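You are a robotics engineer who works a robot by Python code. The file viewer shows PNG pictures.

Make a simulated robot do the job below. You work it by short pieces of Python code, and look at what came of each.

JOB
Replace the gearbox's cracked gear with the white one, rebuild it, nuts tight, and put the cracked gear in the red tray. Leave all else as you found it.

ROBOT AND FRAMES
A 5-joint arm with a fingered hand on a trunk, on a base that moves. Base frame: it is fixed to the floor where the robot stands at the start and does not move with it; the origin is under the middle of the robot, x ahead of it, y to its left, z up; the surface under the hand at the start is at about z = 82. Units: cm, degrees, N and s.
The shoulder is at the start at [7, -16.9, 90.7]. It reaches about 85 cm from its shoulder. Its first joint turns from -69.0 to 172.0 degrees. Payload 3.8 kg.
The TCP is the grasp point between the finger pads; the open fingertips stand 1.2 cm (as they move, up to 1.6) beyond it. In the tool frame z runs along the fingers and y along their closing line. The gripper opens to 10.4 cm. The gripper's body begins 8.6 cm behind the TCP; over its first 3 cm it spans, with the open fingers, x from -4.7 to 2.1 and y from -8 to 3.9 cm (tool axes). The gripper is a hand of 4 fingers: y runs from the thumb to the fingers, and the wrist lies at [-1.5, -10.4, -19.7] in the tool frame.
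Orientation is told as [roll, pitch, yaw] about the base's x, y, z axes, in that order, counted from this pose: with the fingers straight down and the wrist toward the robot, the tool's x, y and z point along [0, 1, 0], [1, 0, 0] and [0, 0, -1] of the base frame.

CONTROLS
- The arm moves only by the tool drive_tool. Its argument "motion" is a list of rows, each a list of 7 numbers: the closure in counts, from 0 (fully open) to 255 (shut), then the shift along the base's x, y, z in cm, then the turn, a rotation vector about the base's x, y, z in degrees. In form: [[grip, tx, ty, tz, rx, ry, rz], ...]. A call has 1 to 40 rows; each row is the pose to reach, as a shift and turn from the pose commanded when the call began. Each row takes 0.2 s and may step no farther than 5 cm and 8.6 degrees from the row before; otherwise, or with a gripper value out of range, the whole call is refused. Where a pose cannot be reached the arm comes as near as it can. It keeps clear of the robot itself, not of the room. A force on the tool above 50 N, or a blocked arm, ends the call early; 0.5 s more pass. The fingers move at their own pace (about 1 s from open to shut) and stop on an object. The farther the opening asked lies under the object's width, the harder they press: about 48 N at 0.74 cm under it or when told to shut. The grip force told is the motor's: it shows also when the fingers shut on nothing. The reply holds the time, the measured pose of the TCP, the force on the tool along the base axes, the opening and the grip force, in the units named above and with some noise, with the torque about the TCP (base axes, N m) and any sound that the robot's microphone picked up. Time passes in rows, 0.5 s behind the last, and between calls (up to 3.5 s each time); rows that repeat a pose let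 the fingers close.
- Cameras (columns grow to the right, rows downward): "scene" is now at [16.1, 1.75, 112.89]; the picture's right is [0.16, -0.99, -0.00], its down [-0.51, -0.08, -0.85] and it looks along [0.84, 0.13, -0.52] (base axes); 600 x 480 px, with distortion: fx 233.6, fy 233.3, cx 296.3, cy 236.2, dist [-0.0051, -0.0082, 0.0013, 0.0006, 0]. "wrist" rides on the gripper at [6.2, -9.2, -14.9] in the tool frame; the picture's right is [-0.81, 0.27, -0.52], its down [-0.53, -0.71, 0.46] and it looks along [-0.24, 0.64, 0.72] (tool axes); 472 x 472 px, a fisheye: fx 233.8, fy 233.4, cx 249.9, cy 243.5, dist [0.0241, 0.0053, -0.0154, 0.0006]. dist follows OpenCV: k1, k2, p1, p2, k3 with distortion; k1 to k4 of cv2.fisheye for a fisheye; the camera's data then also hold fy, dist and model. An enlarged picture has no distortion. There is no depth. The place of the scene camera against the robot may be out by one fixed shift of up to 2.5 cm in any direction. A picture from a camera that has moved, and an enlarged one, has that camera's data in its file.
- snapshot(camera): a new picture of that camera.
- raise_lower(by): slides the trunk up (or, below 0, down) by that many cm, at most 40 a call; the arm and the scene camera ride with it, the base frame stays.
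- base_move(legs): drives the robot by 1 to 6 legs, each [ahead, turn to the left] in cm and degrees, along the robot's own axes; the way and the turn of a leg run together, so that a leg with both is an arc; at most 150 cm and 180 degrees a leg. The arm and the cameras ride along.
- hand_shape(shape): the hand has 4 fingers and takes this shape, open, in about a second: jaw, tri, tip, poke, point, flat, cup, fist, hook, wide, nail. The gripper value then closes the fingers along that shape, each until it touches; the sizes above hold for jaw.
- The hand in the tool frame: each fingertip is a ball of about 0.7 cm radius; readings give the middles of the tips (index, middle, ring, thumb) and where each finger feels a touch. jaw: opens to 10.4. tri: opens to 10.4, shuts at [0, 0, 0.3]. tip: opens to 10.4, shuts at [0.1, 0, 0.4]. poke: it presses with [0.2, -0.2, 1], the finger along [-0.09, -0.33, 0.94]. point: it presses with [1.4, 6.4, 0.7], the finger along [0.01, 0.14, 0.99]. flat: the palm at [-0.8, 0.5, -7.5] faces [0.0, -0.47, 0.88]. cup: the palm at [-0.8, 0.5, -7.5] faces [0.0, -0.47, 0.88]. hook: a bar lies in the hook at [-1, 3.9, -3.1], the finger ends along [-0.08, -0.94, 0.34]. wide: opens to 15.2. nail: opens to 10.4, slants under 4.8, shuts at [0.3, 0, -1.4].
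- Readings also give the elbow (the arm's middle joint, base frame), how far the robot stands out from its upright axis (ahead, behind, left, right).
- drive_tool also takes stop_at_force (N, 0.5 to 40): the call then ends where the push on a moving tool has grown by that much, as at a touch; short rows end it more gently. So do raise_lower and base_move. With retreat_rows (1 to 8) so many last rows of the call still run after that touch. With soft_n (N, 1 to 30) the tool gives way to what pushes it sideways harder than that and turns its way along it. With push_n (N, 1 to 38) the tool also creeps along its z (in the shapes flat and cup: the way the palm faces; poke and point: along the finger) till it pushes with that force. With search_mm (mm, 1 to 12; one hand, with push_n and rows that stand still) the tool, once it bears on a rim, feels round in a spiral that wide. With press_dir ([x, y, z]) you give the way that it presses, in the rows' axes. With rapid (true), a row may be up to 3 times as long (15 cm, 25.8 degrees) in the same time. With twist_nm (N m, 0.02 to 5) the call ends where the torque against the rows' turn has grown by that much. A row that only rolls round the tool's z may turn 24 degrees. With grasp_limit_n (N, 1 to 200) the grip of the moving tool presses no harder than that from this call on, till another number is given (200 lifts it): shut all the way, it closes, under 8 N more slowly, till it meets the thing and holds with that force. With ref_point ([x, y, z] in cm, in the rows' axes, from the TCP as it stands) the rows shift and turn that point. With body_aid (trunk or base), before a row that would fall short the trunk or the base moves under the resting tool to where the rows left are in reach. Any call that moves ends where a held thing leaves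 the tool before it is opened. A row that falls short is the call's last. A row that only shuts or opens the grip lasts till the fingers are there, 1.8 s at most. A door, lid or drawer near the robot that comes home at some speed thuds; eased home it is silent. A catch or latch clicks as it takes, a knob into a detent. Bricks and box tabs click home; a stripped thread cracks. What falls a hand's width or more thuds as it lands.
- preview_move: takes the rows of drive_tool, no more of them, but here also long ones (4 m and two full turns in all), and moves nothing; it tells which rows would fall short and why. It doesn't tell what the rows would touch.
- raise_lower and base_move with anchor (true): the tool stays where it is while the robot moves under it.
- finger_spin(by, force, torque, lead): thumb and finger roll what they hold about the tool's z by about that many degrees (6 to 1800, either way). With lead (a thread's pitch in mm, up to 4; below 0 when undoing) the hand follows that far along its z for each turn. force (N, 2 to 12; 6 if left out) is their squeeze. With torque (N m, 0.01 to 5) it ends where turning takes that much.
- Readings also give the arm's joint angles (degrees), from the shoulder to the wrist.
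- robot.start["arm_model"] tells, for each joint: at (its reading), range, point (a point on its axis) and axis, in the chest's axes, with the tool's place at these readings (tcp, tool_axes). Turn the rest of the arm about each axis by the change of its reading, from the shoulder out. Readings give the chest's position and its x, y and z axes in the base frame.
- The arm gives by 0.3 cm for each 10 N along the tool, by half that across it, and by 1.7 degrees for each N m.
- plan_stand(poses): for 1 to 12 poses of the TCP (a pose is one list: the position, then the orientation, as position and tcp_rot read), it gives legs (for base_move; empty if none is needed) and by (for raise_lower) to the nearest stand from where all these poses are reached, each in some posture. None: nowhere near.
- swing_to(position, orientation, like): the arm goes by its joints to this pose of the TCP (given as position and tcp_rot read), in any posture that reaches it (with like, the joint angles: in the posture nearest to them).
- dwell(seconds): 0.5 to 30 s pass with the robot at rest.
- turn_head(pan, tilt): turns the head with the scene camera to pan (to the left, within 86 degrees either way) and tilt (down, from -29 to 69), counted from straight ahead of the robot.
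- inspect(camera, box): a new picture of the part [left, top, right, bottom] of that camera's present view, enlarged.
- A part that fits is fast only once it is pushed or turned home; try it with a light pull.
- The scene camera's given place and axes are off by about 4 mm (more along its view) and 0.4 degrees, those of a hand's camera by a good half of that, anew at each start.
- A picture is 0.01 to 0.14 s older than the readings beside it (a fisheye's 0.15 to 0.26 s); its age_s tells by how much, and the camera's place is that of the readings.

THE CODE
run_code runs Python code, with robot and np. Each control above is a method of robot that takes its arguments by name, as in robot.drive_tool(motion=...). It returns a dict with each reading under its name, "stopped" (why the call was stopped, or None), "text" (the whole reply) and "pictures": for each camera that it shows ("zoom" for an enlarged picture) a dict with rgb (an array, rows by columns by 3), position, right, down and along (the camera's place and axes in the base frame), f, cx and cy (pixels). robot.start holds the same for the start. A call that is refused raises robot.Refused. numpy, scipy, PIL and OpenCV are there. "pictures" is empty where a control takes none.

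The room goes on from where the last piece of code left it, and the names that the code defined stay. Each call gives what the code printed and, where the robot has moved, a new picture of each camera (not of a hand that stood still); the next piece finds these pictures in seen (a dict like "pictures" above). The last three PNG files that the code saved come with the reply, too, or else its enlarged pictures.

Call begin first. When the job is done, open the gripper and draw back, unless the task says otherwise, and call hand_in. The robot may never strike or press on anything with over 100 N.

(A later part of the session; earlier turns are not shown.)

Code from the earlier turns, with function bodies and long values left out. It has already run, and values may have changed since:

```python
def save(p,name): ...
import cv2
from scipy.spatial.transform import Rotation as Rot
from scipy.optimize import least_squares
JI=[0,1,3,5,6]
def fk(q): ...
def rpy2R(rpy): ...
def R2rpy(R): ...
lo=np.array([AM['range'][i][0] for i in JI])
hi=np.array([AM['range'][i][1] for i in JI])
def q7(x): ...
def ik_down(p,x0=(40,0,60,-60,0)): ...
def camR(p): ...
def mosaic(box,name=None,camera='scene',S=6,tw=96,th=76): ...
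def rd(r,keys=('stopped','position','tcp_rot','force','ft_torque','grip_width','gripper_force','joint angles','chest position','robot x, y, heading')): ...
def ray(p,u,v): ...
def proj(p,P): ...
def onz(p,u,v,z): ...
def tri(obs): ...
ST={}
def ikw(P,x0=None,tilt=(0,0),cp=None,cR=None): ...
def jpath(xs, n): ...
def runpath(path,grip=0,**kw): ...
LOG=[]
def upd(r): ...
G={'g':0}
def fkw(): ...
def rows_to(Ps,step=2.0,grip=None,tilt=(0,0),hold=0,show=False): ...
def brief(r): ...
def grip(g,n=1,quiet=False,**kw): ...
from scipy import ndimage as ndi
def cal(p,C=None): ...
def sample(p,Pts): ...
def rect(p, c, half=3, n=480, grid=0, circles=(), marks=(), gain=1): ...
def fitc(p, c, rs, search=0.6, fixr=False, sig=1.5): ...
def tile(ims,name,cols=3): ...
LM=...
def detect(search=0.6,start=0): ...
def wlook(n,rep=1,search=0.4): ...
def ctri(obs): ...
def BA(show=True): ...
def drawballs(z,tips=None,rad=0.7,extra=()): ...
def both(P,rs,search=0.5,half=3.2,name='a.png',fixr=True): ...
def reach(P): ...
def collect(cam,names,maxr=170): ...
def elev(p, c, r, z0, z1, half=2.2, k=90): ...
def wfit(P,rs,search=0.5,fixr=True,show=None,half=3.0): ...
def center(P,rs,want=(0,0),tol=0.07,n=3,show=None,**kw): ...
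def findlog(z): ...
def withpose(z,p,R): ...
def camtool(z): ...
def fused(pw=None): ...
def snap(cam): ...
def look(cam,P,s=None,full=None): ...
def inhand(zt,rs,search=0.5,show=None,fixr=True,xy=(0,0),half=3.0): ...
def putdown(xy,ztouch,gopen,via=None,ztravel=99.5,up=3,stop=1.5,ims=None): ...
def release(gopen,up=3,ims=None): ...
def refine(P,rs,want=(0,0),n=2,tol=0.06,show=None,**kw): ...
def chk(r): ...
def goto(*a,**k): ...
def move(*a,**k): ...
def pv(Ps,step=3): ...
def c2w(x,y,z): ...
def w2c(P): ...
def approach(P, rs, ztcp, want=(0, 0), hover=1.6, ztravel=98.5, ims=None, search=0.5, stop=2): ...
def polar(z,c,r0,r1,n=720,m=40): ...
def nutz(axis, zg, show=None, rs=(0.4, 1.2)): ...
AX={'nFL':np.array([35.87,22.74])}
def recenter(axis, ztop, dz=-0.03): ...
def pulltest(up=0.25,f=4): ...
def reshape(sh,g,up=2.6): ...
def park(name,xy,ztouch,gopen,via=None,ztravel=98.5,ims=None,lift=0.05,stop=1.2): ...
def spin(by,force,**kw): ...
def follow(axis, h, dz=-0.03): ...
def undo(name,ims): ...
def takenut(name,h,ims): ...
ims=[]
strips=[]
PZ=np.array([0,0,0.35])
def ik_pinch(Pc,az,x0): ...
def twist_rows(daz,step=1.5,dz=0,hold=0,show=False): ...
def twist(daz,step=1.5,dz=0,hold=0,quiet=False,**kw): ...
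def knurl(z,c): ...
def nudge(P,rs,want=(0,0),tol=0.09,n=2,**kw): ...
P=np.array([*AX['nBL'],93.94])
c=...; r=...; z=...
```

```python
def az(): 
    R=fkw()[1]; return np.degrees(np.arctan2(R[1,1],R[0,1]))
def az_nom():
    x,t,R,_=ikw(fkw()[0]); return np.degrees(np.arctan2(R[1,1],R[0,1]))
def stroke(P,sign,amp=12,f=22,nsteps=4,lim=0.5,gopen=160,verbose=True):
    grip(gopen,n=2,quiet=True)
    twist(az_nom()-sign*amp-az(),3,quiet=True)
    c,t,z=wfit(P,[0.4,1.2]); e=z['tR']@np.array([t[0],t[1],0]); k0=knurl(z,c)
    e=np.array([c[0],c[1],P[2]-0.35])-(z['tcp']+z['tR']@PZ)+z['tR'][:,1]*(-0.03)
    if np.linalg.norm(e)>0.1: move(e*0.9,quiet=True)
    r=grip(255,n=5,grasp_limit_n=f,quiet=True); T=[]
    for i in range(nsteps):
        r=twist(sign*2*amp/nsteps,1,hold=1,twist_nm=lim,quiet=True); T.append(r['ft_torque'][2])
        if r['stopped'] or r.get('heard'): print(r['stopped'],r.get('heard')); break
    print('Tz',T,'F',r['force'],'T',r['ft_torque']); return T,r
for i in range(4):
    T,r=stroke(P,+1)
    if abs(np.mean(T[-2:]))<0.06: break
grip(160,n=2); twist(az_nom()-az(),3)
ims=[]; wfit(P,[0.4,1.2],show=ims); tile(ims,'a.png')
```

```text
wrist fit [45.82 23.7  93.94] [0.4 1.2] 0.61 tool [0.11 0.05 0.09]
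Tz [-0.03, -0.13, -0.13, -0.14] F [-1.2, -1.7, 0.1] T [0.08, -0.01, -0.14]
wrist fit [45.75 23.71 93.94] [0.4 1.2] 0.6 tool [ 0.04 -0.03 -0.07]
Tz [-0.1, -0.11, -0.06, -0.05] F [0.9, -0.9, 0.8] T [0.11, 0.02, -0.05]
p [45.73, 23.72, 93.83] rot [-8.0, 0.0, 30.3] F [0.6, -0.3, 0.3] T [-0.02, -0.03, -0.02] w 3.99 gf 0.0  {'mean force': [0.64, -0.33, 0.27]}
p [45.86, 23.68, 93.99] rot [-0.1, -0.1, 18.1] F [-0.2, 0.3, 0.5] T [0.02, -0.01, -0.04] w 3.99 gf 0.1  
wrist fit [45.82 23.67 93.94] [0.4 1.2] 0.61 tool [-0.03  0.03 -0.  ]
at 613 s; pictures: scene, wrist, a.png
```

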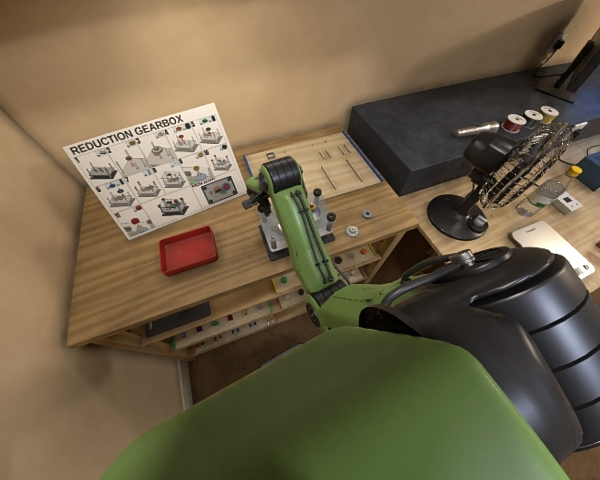

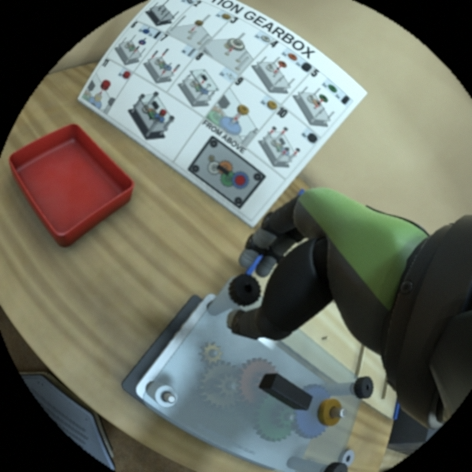

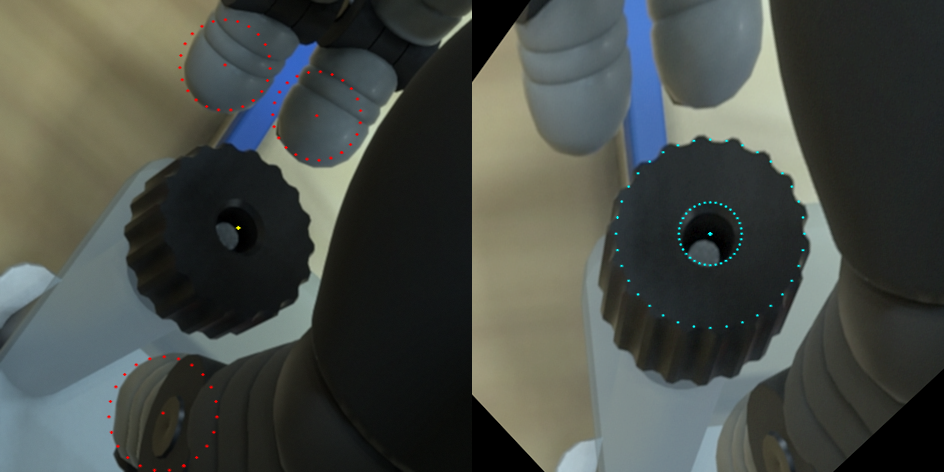

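```python
def spinoff(name,ims):
    P=np.array([*AX[name],93.96])
    reshape('tip',165)
    c,t,z=approach(P,[0.4,1.2],93.95,ztravel=None)
    c,t,z=nudge(P,[0.4,1.2],tol=0.12,n=1)
    h=93.96
    for k in range(3):
        r=spin(-390,5 if k==0 else 4)
        if r['stopped']: raise Exception('stiff')
        h,_=nutz(AX[name],h+0.14,ims if k==2 else None)
        if k<2: follow(AX[name],h+0.05)
    return h
ims=[]; h=spinoff('nBL',ims); ok=takenut('nBL',h,ims); tile(ims,'a.png',4); print(ok)
```

```text
wrist fit [45.84 23.68 93.96] [0.4 1.2] 0.6 tool [-0.11 -0.01  1.61]
p [45.71, 23.72, 94.02] rot [-0.1, 0.0, 18.2] F [0.1, -0.8, 0.0] T [0.0, -0.01, 0.0] w 3.67 gf 0.0  
wrist fit [45.86 23.71 93.96] [0.4 1.2] 0.59 tool [-0.04  0.12  0.02]
wrist fit [45.83 23.7  93.96] [0.4 1.2] 0.59 tool [-0.04  0.08  0.01]
spin -390 5 -> -388.0 12 None None w 3.12
nut top z 94.15 side err 0.02 score 0.60 tcp [45.73 23.71 93.96]
spin -390 4 -> -386.0 12 None None w 3.01
nut top z 94.39 side err 0.02 score 0.62 tcp [45.86 23.7  94.25]
spin -390 4 -> -388.0 11 None None w 3.0
nut top z 94.53 side err 0.04 score 0.63 tcp [45.92 23.74 94.37]
wrist fit [45.84 23.67 94.35] [0.4 1.2] 0.67 tool [-0.11  0.09  1.63]
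p [45.87, 23.56, 94.16] rot [-0.1, 0.1, 18.0] F [1.0, 0.3, 0.7] T [0.01, 0.03, 0.04] w 3.83 gf 0.1  
wrist fit [45.9  23.6  94.35] [0.4 1.2] 0.64 tool [-0.01  0.09 -0.14]
p [45.86, 23.57, 94.17] rot [-0.1, 0.1, 18.0] F [-0.1, -0.1, -0.1] T [-0.01, -0.01, 0.02] w 2.04 gf 6.7  {'mean force': [0.11, -0.04, 0.25], 'touch': [[0.6, 1.17, 0.43], [-0.5, 1.04, 0.38], None, [0.11, -1.28, 0.33]]}
p [45.76, 23.46, 95.35] rot [0.0, 0.0, 17.7] F [0.0, 0.9, -0.2] T [0.04, -0.01, 0.02] w 2.04 gf 6.8  {'mean force': [-0.01, 0.12, -0.06], 'touch': [[0.56, 1.19, 0.36], [-0.47, 1.06, 0.46], None, [0.14, -1.31, 0.32]]}
in hand [ 0.04  0.07 -0.15] [0.4 1.2] 0.61 world [45.84 23.59 95.54]
True
at 715 s; pictures: scene, wrist, a.png
```

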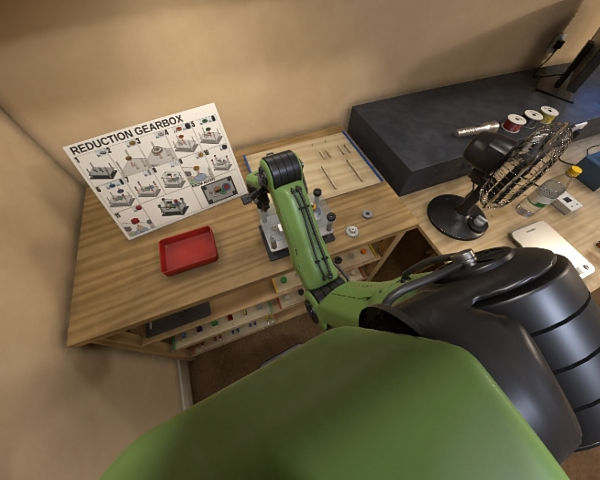

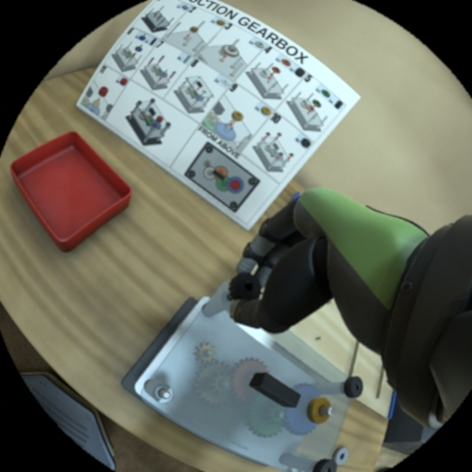

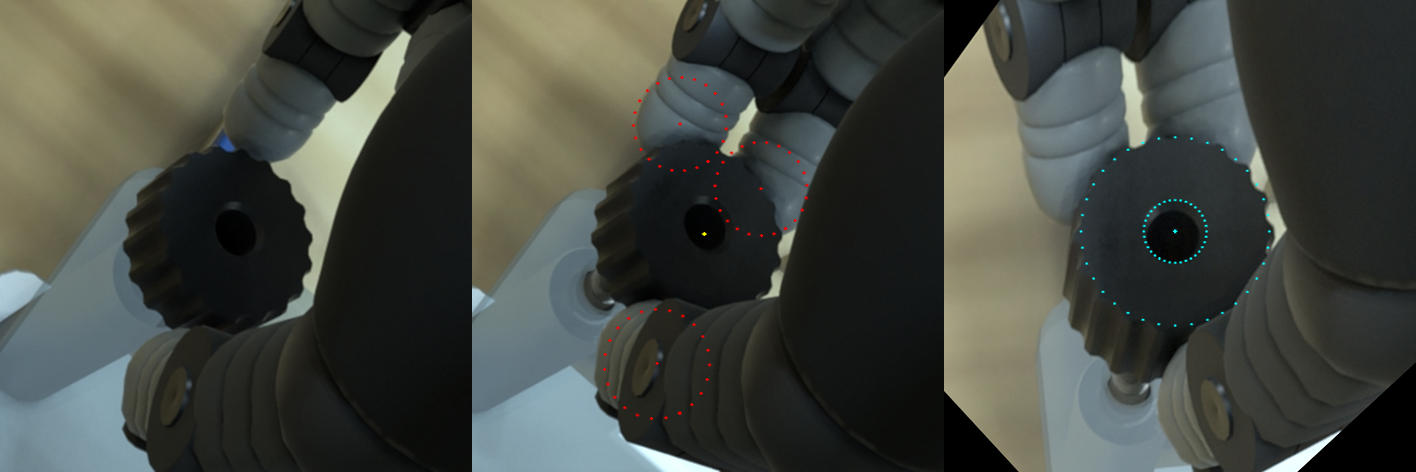

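```python
move([0,0,3],step=0.6,tilt=(0,0),quiet=True)
ims=[]; park('nBL',(66.5,11.2),84.2,168,ims=ims); tile(ims,'a.png',3)
def loosen(name):
    P=LM[name][0]
    goto([[ST['p'][0],ST['p'][1],98.5],[P[0],P[1],98.5]],quiet=True); grip(160,quiet=True)
    c,t,z=approach(P,[0.4,1.2],93.95,want=(0,0.03),ztravel=None); AX[name]=(c[:2]+P[:2])/2
    P=np.array([*AX[name],93.96])
    for i in range(6):
        T,r=stroke(P,+1)
        if r['stopped']: raise Exception('stop')
        if i>0 and abs(np.mean(T[-2:]))<0.07: break
    grip(160,n=2,quiet=True); twist(az_nom()-az(),3)
loosen('nBR')
ims=[]; wfit(LM['nBR'][0],[0.4,1.2],show=ims); tile(ims,'b.png')
```

```text
p [66.68, 11.19, 84.19] rot [0.1, 0.1, -5.0] F [0.6, -0.4, 0.1] T [0.02, -0.01, 0.01] w 1.88 gf 5.8 STOP:stopped in row 14: the force on the tool changed by as much as was asked; the commanded pose now lies on the row's line, as far along as the tool got {'touch': [[0.77, 1.18, 0.44], [-0.63, 1.04, 0.6], None, [0.11, -1.3, 0.3]], 'stopped in row 14': "the force on the tool changed by as much as was asked; the commanded pose now lies on the row's line, as far along as the tool got"}
p [66.59, 11.23, 84.2] rot [0.0, 0.1, -5.0] F [-0.6, 0.0, -0.5] T [-0.02, 0.0, 0.01] w 3.43 gf 0.1  {'mean force': [-0.11, 0.19, 0.03]}
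p [66.6, 11.19, 87.21] rot [-0.2, 0.0, -5.4] F [-0.1, -0.7, -0.1] T [-0.03, 0.04, 0.02] w 3.43 gf 0.1  
nBL (array([66.61, 11.15, 84.21]), [0.0, 0.1, -5.0])
wrist fit [47.41  6.14 94.02] [0.4 1.2] 0.61 tool [0.03 0.03 1.57]
p [47.44, 6.31, 93.93] rot [0.1, 0.0, -20.7] F [0.2, 0.1, -0.3] T [0.01, -0.04, -0.01] w 3.74 gf 0.0  
wrist fit [47.45  6.17 94.02] [0.4 1.2] 0.61 tool [-0.02  0.06 -0.06]
wrist fit [47.33  6.11 93.96] [0.4 1.2] 0.62 tool [ 0.02 -0.05 -0.04]
Tz [-0.12, -0.16, -0.15, -0.12] F [2.3, -0.2, 0.8] T [0.04, -0.09, -0.12]
wrist fit [47.4   6.14 93.96] [0.4 1.2] 0.61 tool [ 0.07 -0.06 -0.05]
Tz [-0.09, -0.16, -0.14, -0.07] F [0.8, 0.3, -0.6] T [0.1, -0.08, -0.07]
wrist fit [47.36  6.1  93.96] [0.4 1.2] 0.61 tool [0.   0.08 0.01]
Tz [-0.09, -0.09, -0.08, -0.11] F [-0.6, -2.5, 0.4] T [0.1, -0.15, -0.11]
wrist fit [47.35  6.19 93.96] [0.4 1.2] 0.61 tool [0.02 0.1  0.02]
Tz [-0.05, -0.09, -0.05, -0.07] F [-0.6, -1.4, 0.2] T [0.08, -0.05, -0.07]
p [47.46, 6.25, 93.95] rot [0.0, -0.3, -20.3] F [0.1, 0.3, 0.5] T [-0.04, 0.02, -0.01] w 4.01 gf 0.0  
wrist fit [47.34  6.19 94.02] [0.4 1.2] 0.62 tool [ 0.01 -0.05 -0.09]
at 788 s; pictures: scene, wrist, a.png, b.png
```

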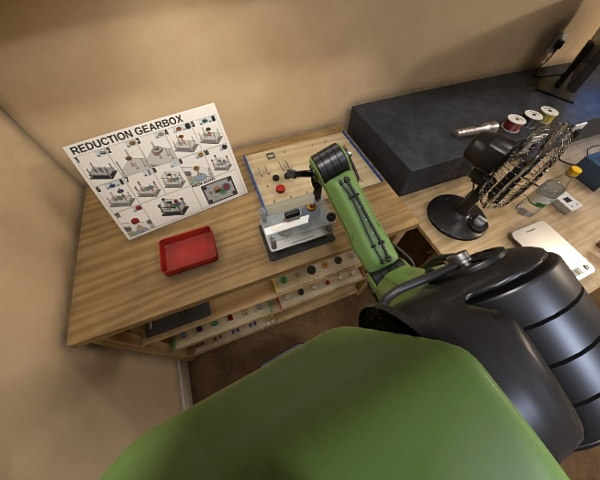

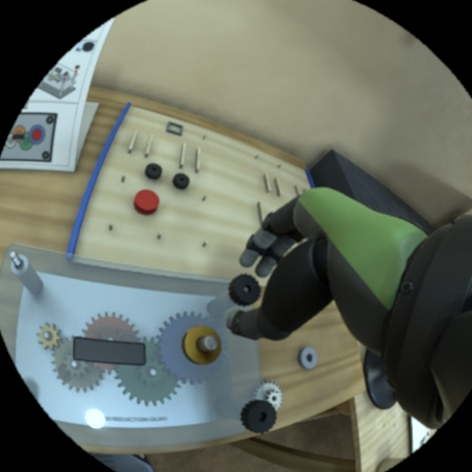

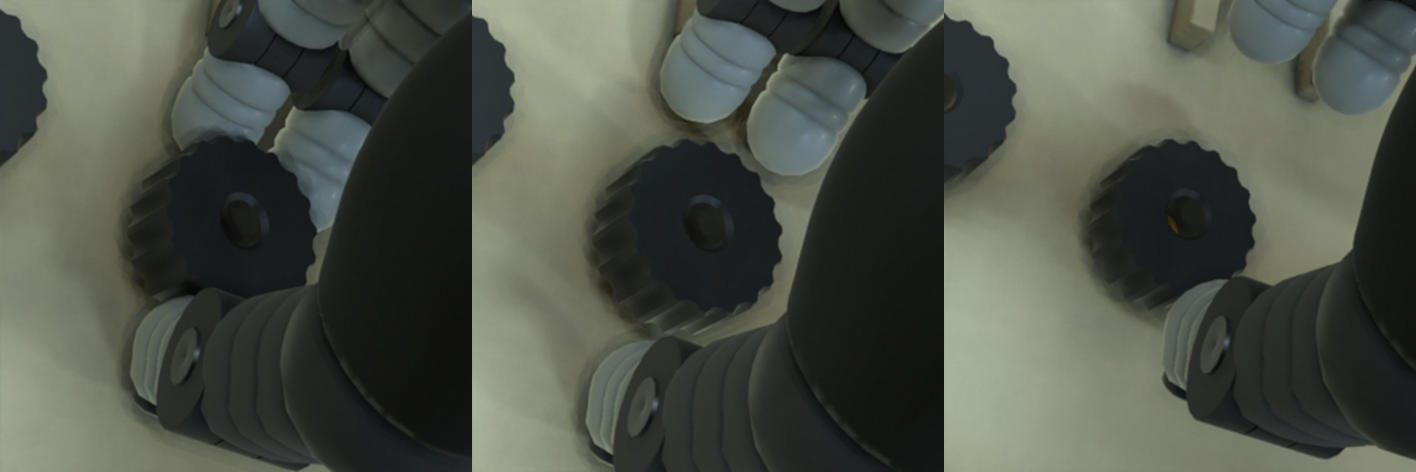

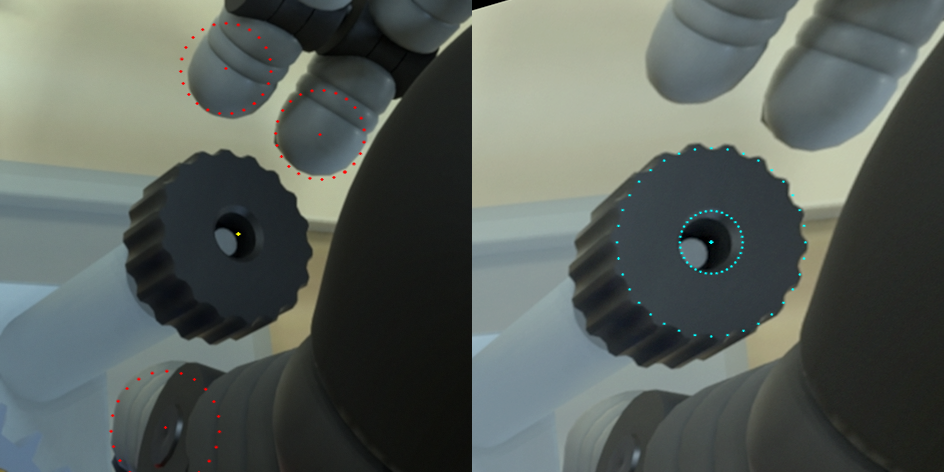

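```python
ims=[]; h=spinoff('nBR',ims); ok=takenut('nBR',h,ims); tile(ims,'a.png',4); print(ok)
```

```text
wrist fit [47.37  6.11 93.96] [0.4 1.2] 0.6 tool [-0.05  0.01  1.58]
p [47.39, 6.13, 93.96] rot [0.0, 0.0, -20.6] F [0.7, -0.8, -1.2] T [0.03, 0.02, 0.01] w 3.48 gf 0.1  
wrist fit [47.38  6.12 93.96] [0.4 1.2] 0.61 tool [-0.   -0.02 -0.01]
wrist fit [47.43  6.13 93.96] [0.4 1.2] 0.6 tool [-0.   -0.    0.02]
spin -390 5 -> -387.0 12 None None w 3.16
nut top z 94.14 side err 0.08 score 0.60 tcp [47.41  6.12 93.95]
spin -390 4 -> -386.0 12 it turns too hard, or the strokes slip, at about 0.02 N m None w 3.02
Traceback (most recent call last):
  File "code66", line 2, in <module>
    ims=[]; h=spinoff('nBR',ims); ok=takenut('nBR',h,ims); tile(ims,'a.png',4); print(ok)
              ~~~~~~~^^^^^^^^^^^
  File "code64", line 10, in spinoff
    if r['stopped']: raise Exception('stiff')
                     ^^^^^^^^^^^^^^^^^^^^^^^^
Exception: stiff
at 851 s; pictures: scene, wrist, 1034_zoom.png, 1037_zoom.png, 1041_zoom.png
```

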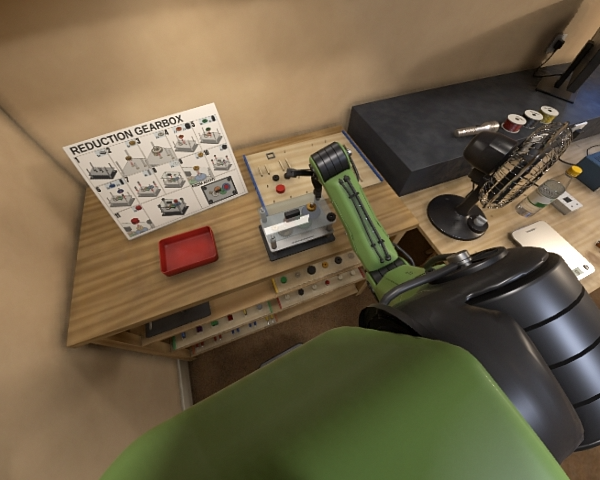

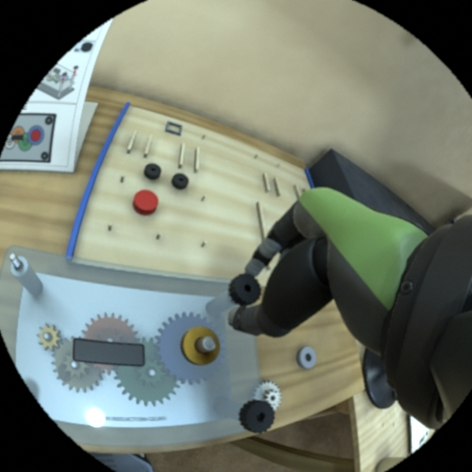

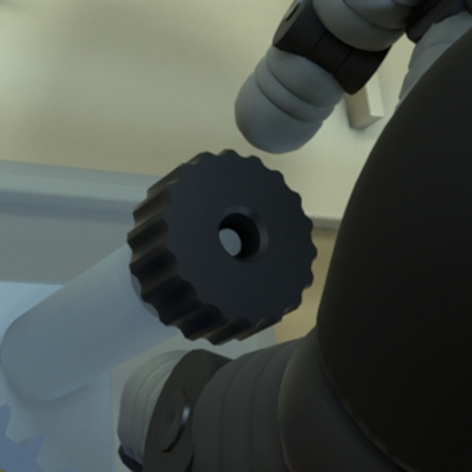

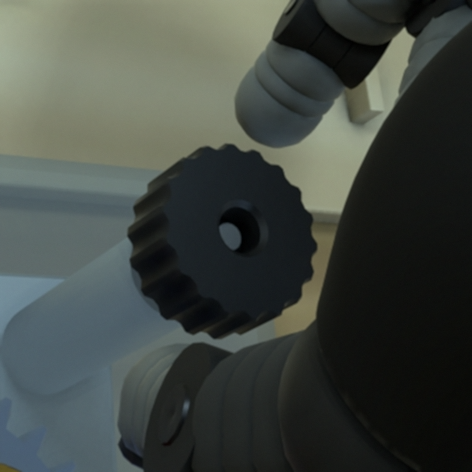

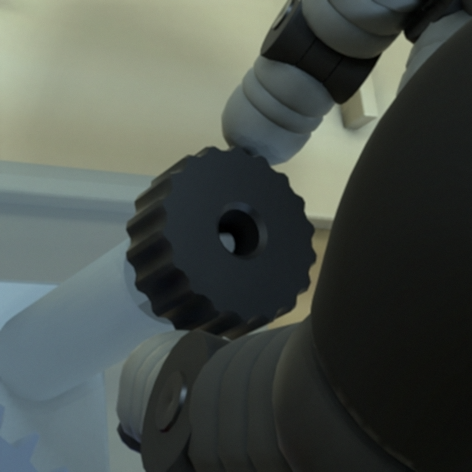

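```python
ims=[]; h,_=nutz(AX['nBR'],94.3,ims); follow(AX['nBR'],h+0.05)
r=spin(-360,4); h,_=nutz(AX['nBR'],h+0.14,ims)
ok=takenut('nBR',h,ims); tile(ims,'a.png',4); print(ok)
```

```text
nut top z 94.38 side err 0.03 score 0.62 tcp [47.47  6.14 94.2 ]
spin -360 4 -> -360.0 11 None None w 2.66
nut top z 94.37 side err 0.08 score 0.67 tcp [47.42  6.12 94.36]
wrist fit [47.4   6.05 94.35] [0.4 1.2] 0.64 tool [0.   0.08 1.6 ]
p [47.31, 6.15, 94.3] rot [0.2, 0.1, -21.0] F [0.3, -0.2, 0.2] T [-0.03, 0.02, -0.02] w 3.42 gf 0.0  
wrist fit [47.41  6.04 94.35] [0.4 1.2] 0.65 tool [-0.09  0.09 -0.09]
p [47.32, 6.17, 94.35] rot [0.2, 0.0, -21.0] F [0.8, 1.5, -0.2] T [-0.01, 0.01, -0.01] w 1.88 gf 6.1  {'mean force': [0.17, 0.13, 0.24], 'touch': [[0.72, 1.1, 0.31], [-0.56, 1.03, 0.37], None, [0.02, -1.3, 0.38]]}
p [47.52, 6.13, 95.41] rot [0.0, -0.1, -21.2] F [-0.7, -0.1, 1.0] T [0.03, 0.01, -0.01] w 1.75 gf 6.8  {'mean force': [-0.13, -0.3, -0.37], 'touch': [[0.77, 1.05, 0.36], [-0.66, 0.99, 0.38], None, [0.06, -1.25, 0.32]]}
in hand [ 0.03  0.08 -0.15] [0.4 1.2] 0.63 world [47.52  6.04 95.59]
True
at 889 s; pictures: scene, wrist, a.png
```

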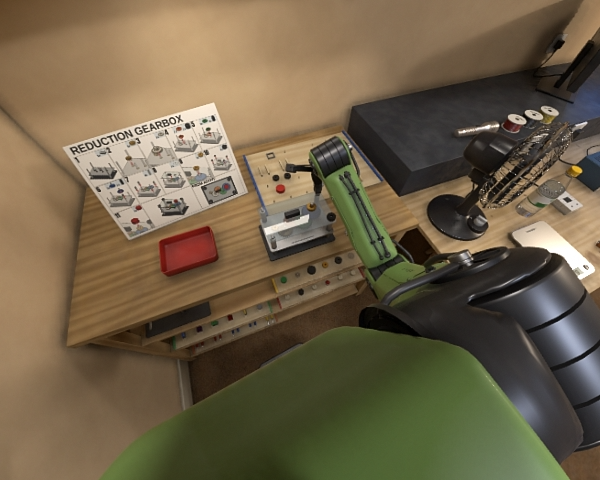

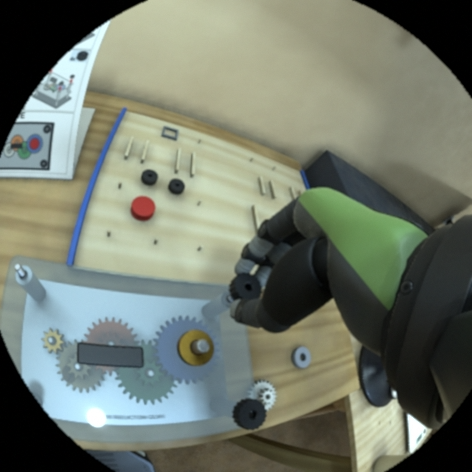

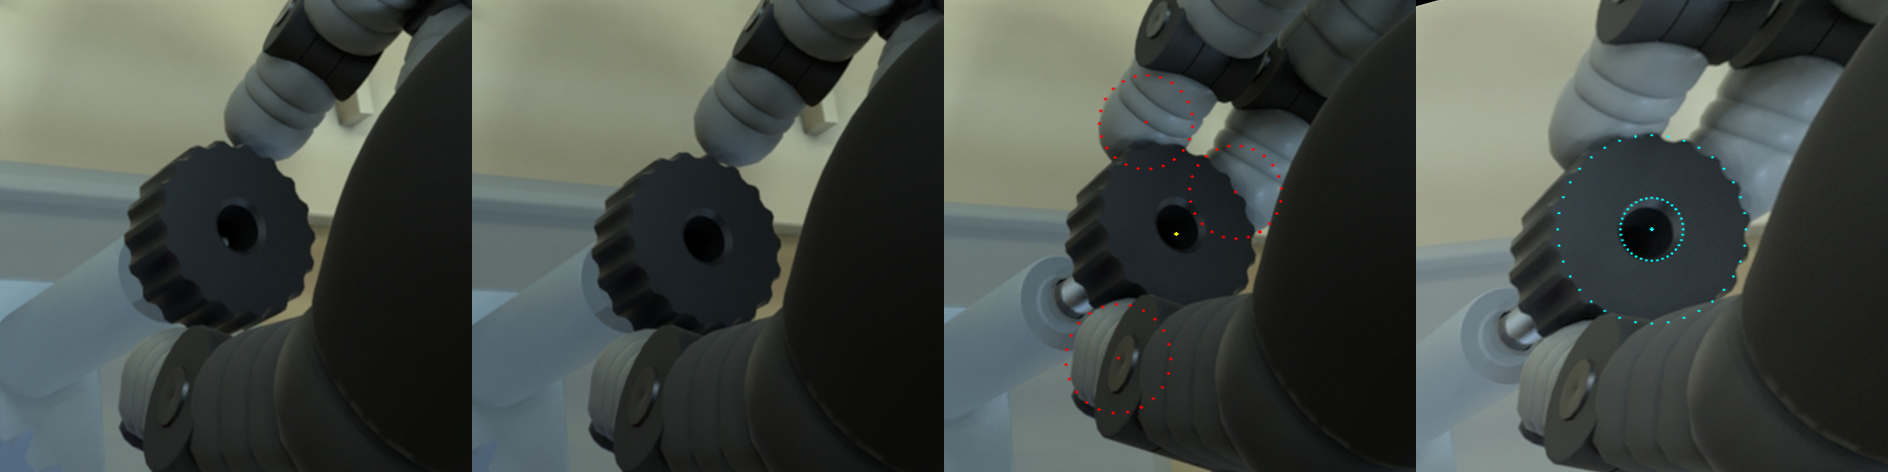

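```python
move([0,0,3],step=0.6,tilt=(0,0),quiet=True)
ims=[]; park('nBR',(60.8,10.2),84.25,168,ims=ims); tile(ims,'a.png',3)
loosen('nFR')
ims=[]; wfit(LM['nFR'][0],[0.4,1.2],show=ims); tile(ims,'b.png')
```

```text
p [60.74, 10.21, 84.09] rot [0.0, 0.0, -7.6] F [0.1, 0.0, 0.0] T [0.05, -0.01, 0.02] w 1.75 gf 8.2 STOP:stopped in row 14: the force on the tool changed by as much as was asked; the commanded pose now lies on the row's line, as far along as the tool got {'touch': [[0.68, 1.05, 0.42], [-0.54, 0.99, 0.38], None, [-0.07, -1.27, 0.26]], 'stopped in row 14': "the force on the tool changed by as much as was asked; the commanded pose now lies on the row's line, as far along as the tool got"}
p [60.74, 10.2, 84.08] rot [0.0, 0.0, -7.6] F [-0.6, 0.5, 0.3] T [0.05, 0.02, 0.02] w 3.42 gf 0.1  {'mean force': [-0.14, 0.01, 0.35]}
p [60.78, 10.02, 87.23] rot [-0.1, -0.2, -8.1] F [-0.2, 0.1, -0.1] T [0.02, 0.0, -0.02] w 3.36 gf 0.1  
nBR (array([60.73, 10.16, 84.15]), [0.0, 0.0, -7.6])
wrist fit [37.46  5.17 93.98] [0.4 1.2] 0.55 tool [-0.04  0.16  1.52]
p [37.51, 5.2, 93.84] rot [-0.1, 0.0, -24.1] F [0.4, -0.3, -0.8] T [-0.01, 0.01, -0.01] w 3.59 gf 0.0  
wrist fit [37.46  5.2  93.98] [0.4 1.2] 0.54 tool [ 0.02 -0.02 -0.08]
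wrist fit [37.4   5.17 93.96] [0.4 1.2] 0.53 tool [ 0.03  0.04 -0.05]
Tz [-0.02, -0.15, -0.08, -0.03] F [7.5, -3.2, 0.1] T [0.01, -0.08, -0.03]
wrist fit [37.18  4.73 93.96] [0.4 1.2] 0.22 tool [-0.4   0.18 -0.16]
Tz [-0.02, 0.01, 0.01, 0.01] F [0.2, 0.4, 0.8] T [0.0, 0.0, 0.01]
p [37.39, 4.91, 94.04] rot [-0.2, 0.1, -25.5] F [0.6, 0.5, 0.1] T [0.0, 0.0, 0.02] w 3.87 gf 0.0  
wrist fit [37.23  4.83 93.98] [0.4 1.2] 0.2 tool [-0.08 -0.05 -0.02]
at 940 s; pictures: scene, wrist, a.png, b.png
```

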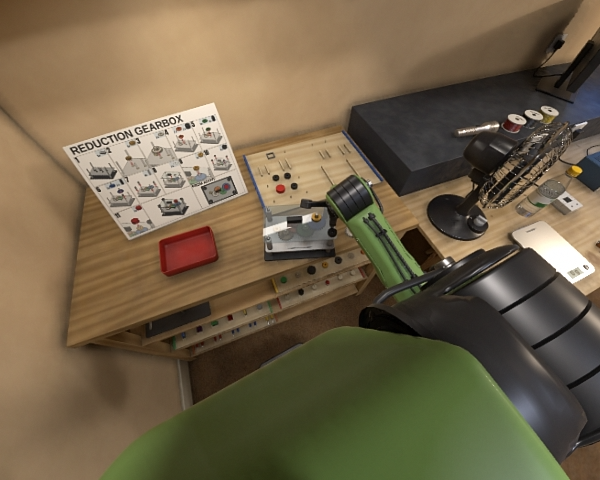

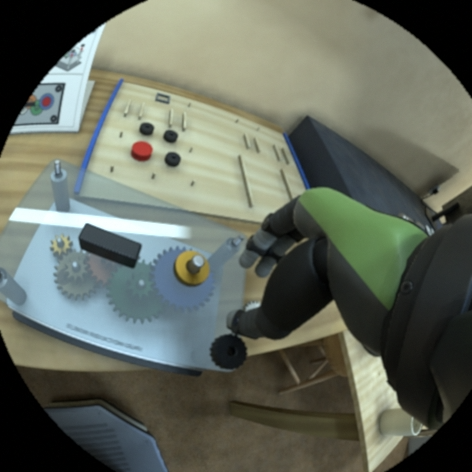

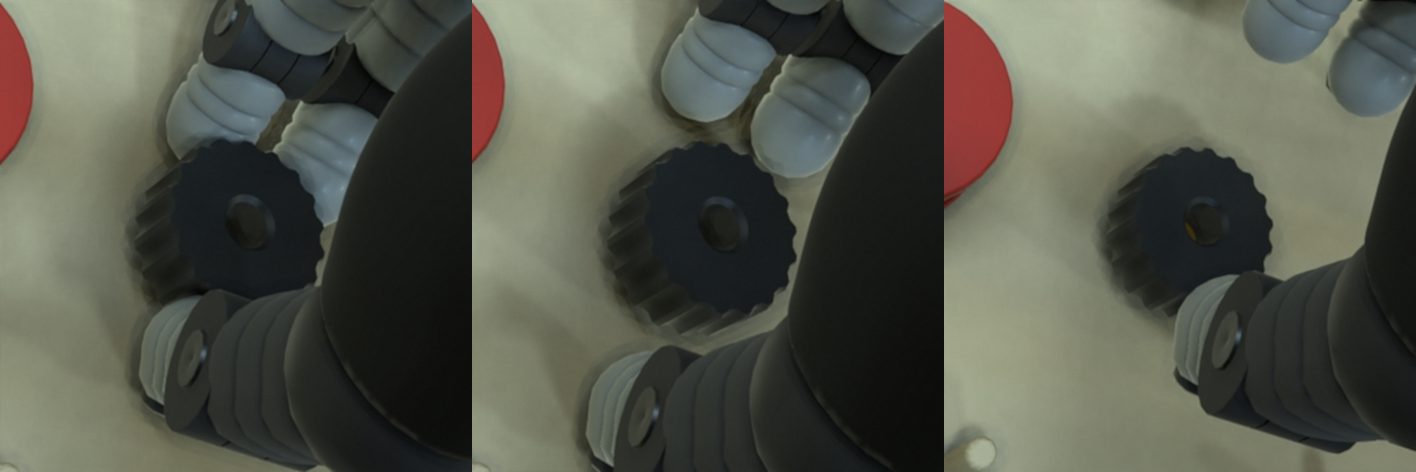

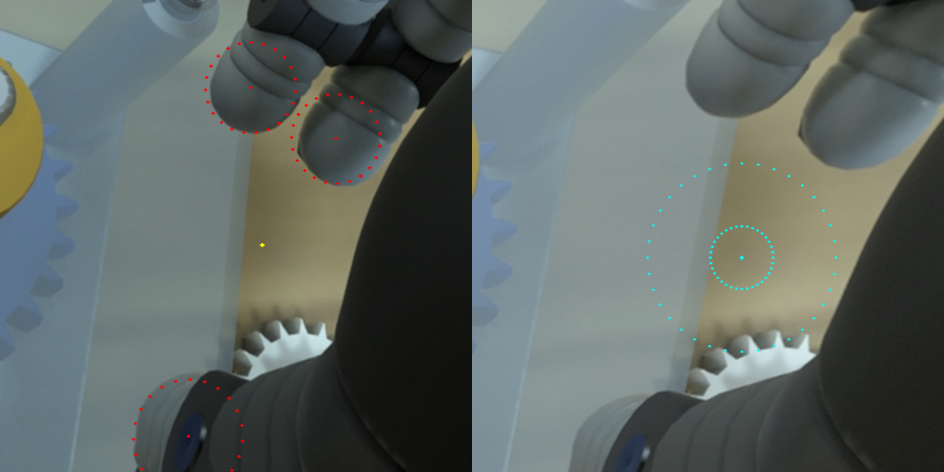

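```python
for r in LOG[-26:]:
    print(r['time_s'],r['position'],r['tcp_rot'],r['force'],r['ft_torque'],r['grip_width'],r['joint angles'],r['chest position'],r['stopped'],r.get('heard'))
p=mosaic([240,170,400,285],'ov3'); p['Rm']=camR(p); p['cR']=ST['cR'].copy(); save(p,'a.png')
tile([rect(p,[40,12,82.5],half=16,n=800,grid=2),rect(p,[40,12,93.5],half=16,n=800,grid=2)],'b.png')
```

```text
905.5 [37.7, 5.42, 98.56] [0.0, -0.1, -26.9] [0.5, 0.4, 0.2] [0.0, -0.01, -0.01] 3.36 [6.7, 24.1, 0.0, 135.9, 0.0, -113.9, 42.4] [-9.98, 24.64, 129.53] None None
906.1 [37.7, 5.42, 98.57] [0.0, 0.0, -26.9] [0.0, -0.7, 0.1] [0.0, -0.02, 0.03] 3.59 [6.8, 24.1, 0.0, 135.8, 0.0, -114.0, 42.3] [-10.01, 24.63, 129.53] None None
907.1 [37.38, 5.28, 95.51] [0.1, 0.0, -25.4] [0.4, -0.4, 0.0] [-0.03, 0.02, 0.02] 3.59 [1.9, 24.2, 0.0, 133.6, 0.0, -106.8, 43.1] [-10.01, 24.64, 129.53] None None
907.6 [37.37, 5.27, 95.51] [0.1, 0.0, -25.4] [0.3, 0.5, 0.9] [0.02, 0.01, -0.02] 3.59 [1.9, 24.2, 0.0, 133.6, 0.0, -106.8, 43.1] [-10.01, 24.63, 129.53] None None
909.4 [37.51, 5.2, 93.84] [-0.1, 0.0, -24.1] [0.4, -0.3, -0.8] [-0.01, 0.01, -0.01] 3.59 [-0.2, 24.2, 0.0, 131.8, 0.0, -102.6, 42.6] [-10.02, 24.63, 129.53] None None
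909.9 [37.51, 5.21, 93.85] [-0.1, 0.0, -24.1] [0.8, 0.4, -0.1] [0.0, -0.02, -0.04] 3.59 [-0.2, 24.2, 0.0, 131.8, 0.0, -102.6, 42.6] [-10.02, 24.63, 129.53] None None
910.3 [37.52, 5.21, 93.86] [-0.1, 0.0, -24.1] [0.9, -0.6, 0.9] [0.01, 0.0, 0.03] 3.59 [-0.2, 24.2, 0.0, 131.9, 0.0, -102.6, 42.6] [-10.01, 24.63, 129.53] None None
911.8 [37.3, 5.18, 93.84] [8.8, 0.2, -36.4] [-0.1, 0.3, 0.6] [-0.01, -0.03, -0.02] 3.59 [-2.6, 25.6, 0.0, 133.0, 0.0, -101.4, 59.4] [-10.02, 24.62, 129.53] None None
912.3 [37.32, 5.19, 93.83] [8.7, 0.2, -36.4] [0.7, 0.0, 0.4] [-0.01, 0.0, 0.03] 3.59 [-2.5, 25.6, 0.0, 133.0, 0.0, -101.4, 59.3] [-10.01, 24.63, 129.53] None None
914.2 [37.3, 5.22, 93.8] [8.7, 0.2, -36.4] [-0.7, 2.4, -0.3] [0.0, 0.02, 0.0] 1.49 [-2.6, 25.6, 0.0, 133.0, 0.0, -101.4, 59.4] [-9.99, 24.65, 129.53] None None
915.7 [37.33, 5.18, 93.82] [4.3, -0.2, -30.7] [-0.7, 3.6, 0.2] [0.04, -0.07, -0.02] 1.31 [-1.4, 25.0, 0.0, 132.4, 0.0, -102.1, 51.4] [-10.02, 24.69, 129.53] None None
917.4 [37.35, 5.19, 93.84] [0.2, 0.0, -24.6] [-0.4, 3.2, 0.1] [0.06, -0.06, -0.15] 1.29 [-0.2, 24.2, 0.0, 131.8, 0.0, -102.7, 43.3] [-10.02, 24.67, 129.53] None None
919.3 [37.41, 5.21, 93.87] [-3.8, 0.2, -18.6] [0.0, -1.2, -0.6] [0.03, -0.06, -0.08] 1.06 [0.3, 23.7, 0.0, 131.5, 0.0, -102.6, 35.6] [-10.01, 24.65, 129.53] None None
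920.8 [37.82, 5.13, 93.82] [-6.8, -0.2, -12.5] [7.5, -3.2, 0.1] [0.01, -0.08, -0.03] 0.39 [0.2, 23.3, 0.0, 131.5, 0.0, -100.9, 28.9] [-9.87, 24.54, 129.55] None None
924.4 [37.61, 5.26, 94.06] [-6.8, -0.2, -12.6] [-0.4, 0.1, 0.7] [-0.01, -0.03, -0.02] 4.0 [0.4, 23.2, 0.0, 131.5, 0.0, -101.1, 28.8] [-10.04, 24.63, 129.45] None None
926.4 [37.24, 5.16, 93.85] [8.5, 0.2, -36.0] [-0.5, 0.4, -0.1] [0.02, 0.0, 0.0] 4.0 [-2.6, 25.6, 0.0, 133.1, 0.0, -101.6, 58.9] [-10.06, 24.61, 129.45] None None
926.9 [37.27, 5.15, 93.86] [8.5, 0.2, -35.9] [0.2, 0.5, -0.1] [-0.02, -0.01, -0.02] 4.0 [-2.5, 25.6, 0.0, 133.1, 0.0, -101.6, 58.8] [-10.04, 24.62, 129.45] None None
927.5 [37.31, 4.71, 94.0] [8.4, 0.2, -37.4] [0.2, 0.1, 0.1] [0.0, 0.01, -0.01] 4.0 [-2.6, 26.2, 0.0, 133.1, 0.0, -102.2, 60.4] [-10.03, 24.62, 129.45] None None
930.4 [37.3, 4.72, 93.98] [8.4, 0.3, -37.4] [-0.5, 0.6, 0.3] [-0.01, 0.01, -0.01] 0.0 [-2.6, 26.2, 0.0, 133.1, 0.0, -102.2, 60.3] [-10.03, 24.63, 129.45] None None
932.0 [37.31, 4.76, 94.04] [4.0, 0.1, -31.4] [0.5, 0.1, 0.2] [-0.01, -0.03, -0.02] 0.0 [-1.2, 25.4, 0.0, 132.5, 0.0, -103.2, 52.0] [-10.04, 24.63, 129.45] None None
933.5 [37.34, 4.84, 93.98] [-0.1, 0.0, -25.4] [1.2, -0.3, -0.2] [-0.01, -0.01, 0.01] 0.0 [-0.2, 24.7, 0.0, 132.0, 0.0, -103.5, 43.9] [-10.04, 24.63, 129.45] None None
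935.0 [37.32, 4.86, 93.93] [-3.5, -0.2, -19.6] [-0.3, -1.0, 0.1] [0.01, -0.03, 0.01] 0.0 [-0.2, 24.4, 0.0, 131.8, 0.0, -102.4, 37.2] [-10.04, 24.62, 129.45] None None
936.5 [37.23, 4.92, 94.08] [-7.2, 0.1, -13.5] [0.2, 0.4, 0.8] [0.0, 0.0, 0.01] 0.0 [0.2, 23.8, 0.0, 131.9, 0.0, -102.3, 29.7] [-10.03, 24.63, 129.45] None None
937.9 [37.23, 4.91, 94.08] [-7.2, 0.1, -13.5] [-0.3, 0.4, 0.2] [-0.01, 0.0, -0.02] 3.87 [0.2, 23.9, 0.0, 131.9, 0.0, -102.3, 29.7] [-10.03, 24.63, 129.45] None None
939.1 [37.39, 4.91, 94.04] [-0.2, 0.1, -25.5] [0.6, 0.5, 0.1] [0.0, 0.0, 0.02] 3.87 [-0.3, 24.7, 0.0, 132.0, 0.0, -103.5, 44.1] [-10.03, 24.62, 129.45] None None
939.6 [37.39, 4.92, 94.03] [-0.2, 0.1, -25.5] [-0.5, -0.6, 0.5] [0.02, -0.02, -0.01] 3.87 [-0.2, 24.7, 0.0, 132.0, 0.0, -103.5, 44.0] [-10.03, 24.63, 129.45] None None
at 940 s; pictures: a.png, b.png
```

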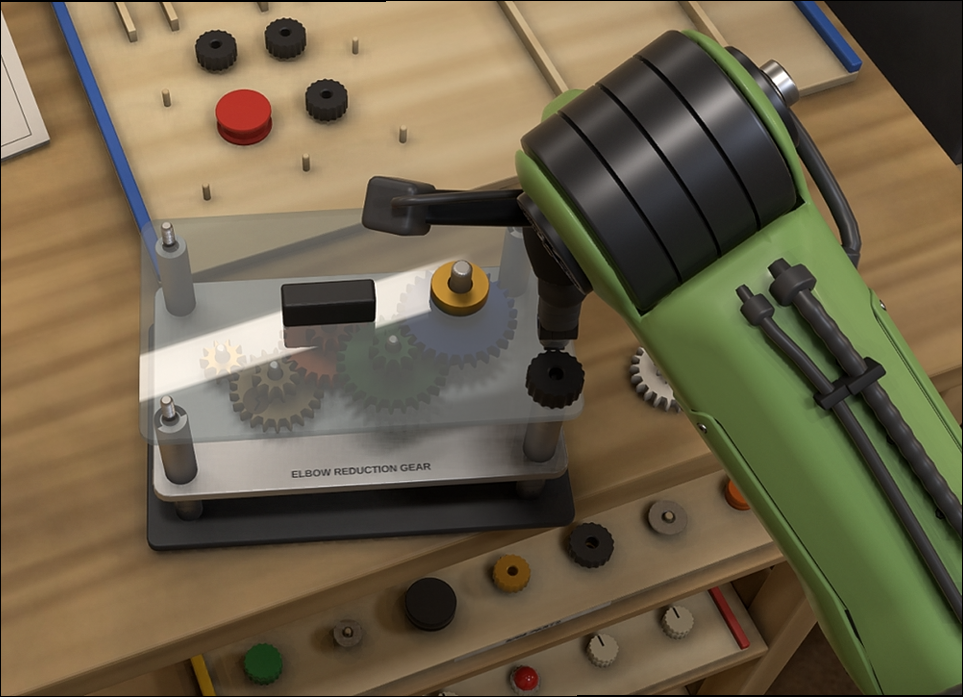

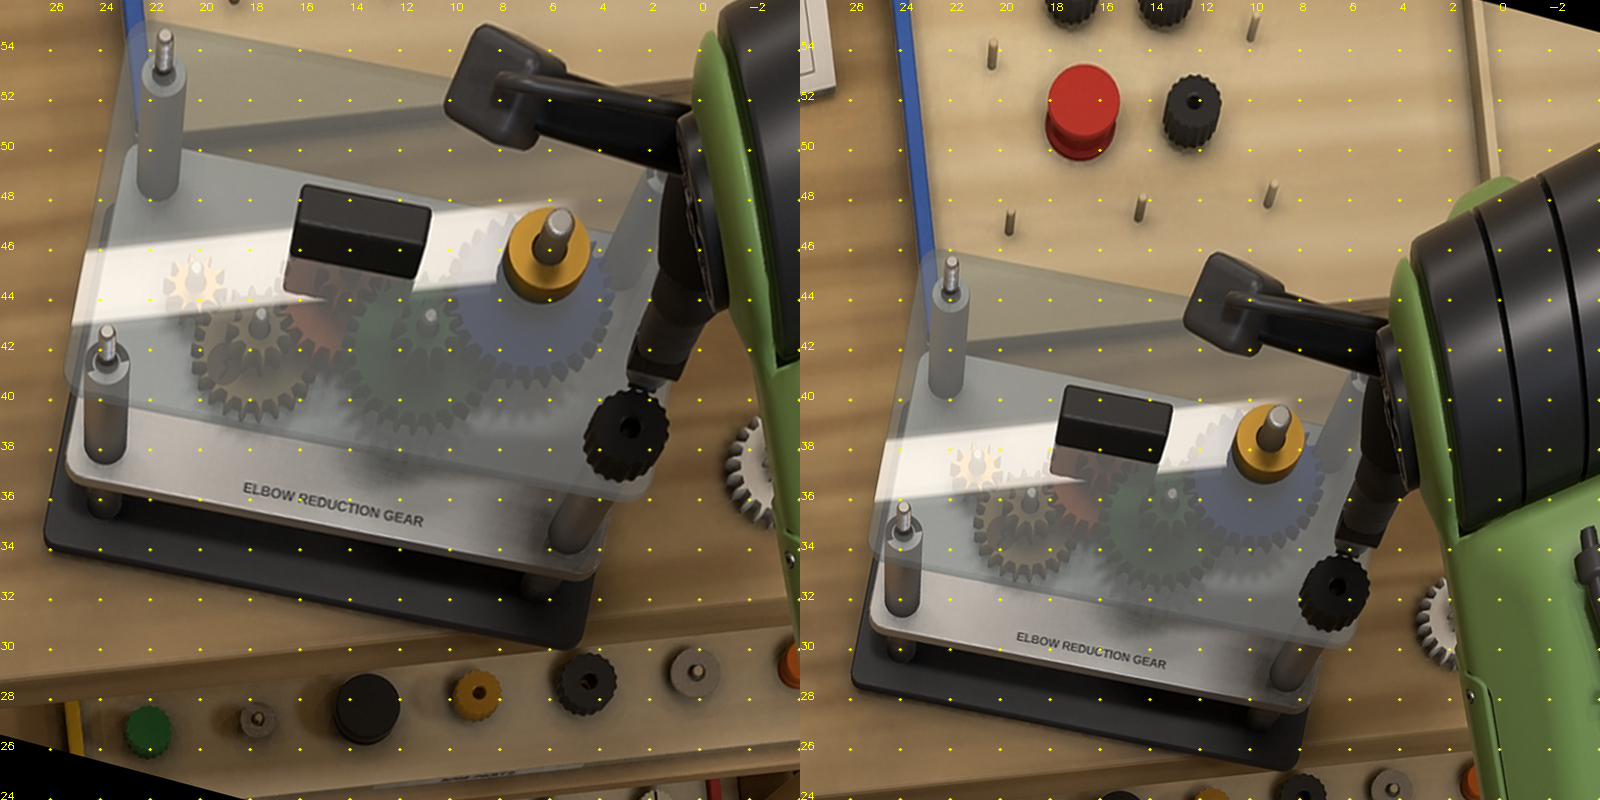

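```python
for r in LOG[-18:-10]:
    print(r['time_s'],r['grip_width'],r['gripper_force'],r['fingertips'][:2],r['fingertips'][3],r.get('touch'))
print(ST['r'].get('touch'))
r=move([[0.4,0,0.3],[0.8,0,5]],step=0.3,stop_at_force=3,tilt=(0,0))
goto([[42,-10,100]],quiet=True); upd(robot.dwell(seconds=0.5))
p=mosaic([240,170,400,285],'ov4'); p['Rm']=camR(p); p['cR']=ST['cR'].copy(); save(p,'a.png')
```

```text
912.3 3.59 0.0 [[0.76, 2.57, 0.45], [-0.89, 2.62, 0.38]] [0.05, -2.65, 0.31] None
914.2 1.49 14.8 [[0.87, 1.34, 0.41], [-0.97, 1.42, 0.32]] [0.0, -1.68, 0.26] [[0.69, 1.13, 0.39], [-0.67, 1.13, 0.31], None, [-0.03, -1.28, 0.26]]
915.7 1.31 22.3 [[0.87, 1.34, 0.41], [-0.84, 1.3, 0.37]] [0.14, -1.69, 0.33] [[0.74, 1.13, 0.45], [-0.69, 1.0, 0.34], None, [0.14, -1.3, 0.32]]
917.4 1.29 22.0 [[0.87, 1.34, 0.41], [-0.95, 1.25, 0.32]] [0.21, -1.74, 0.38] [[0.72, 1.09, 0.38], [-0.77, 1.01, 0.28], None, [0.15, -1.31, 0.29]]
919.3 1.06 21.6 [[1.13, 1.13, 0.4], [-0.89, 1.05, 0.32]] [-0.93, -1.29, 0.06] [[0.96, 1.0, 0.44], [-0.67, 0.87, 0.52], None, [-0.71, -0.96, 0.13]]
920.8 0.39 22.3 [[0.41, 0.17, 0.19], [-1.03, 0.75, 0.15]] [-0.84, 0.54, -0.47] [[0.41, 0.07, 0.21], None, None, None]
924.4 4.0 0.1 [[0.84, 2.62, 0.41], [-0.9, 2.61, 0.42]] [0.01, -2.76, 0.36] [[1.32, 2.71, 1.25], None, None, None]
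926.4 4.0 0.0 [[0.84, 2.62, 0.41], [-0.9, 2.61, 0.42]] [0.01, -2.76, 0.36] None
None
p [37.97, 4.88, 98.96] rot [0.2, -1.2, -28.1] F [0.3, 1.0, -0.5] T [0.03, -0.05, 0.02] w 3.87 gf 0.1
at 946 s; pictures: scene, wrist, a.png
```

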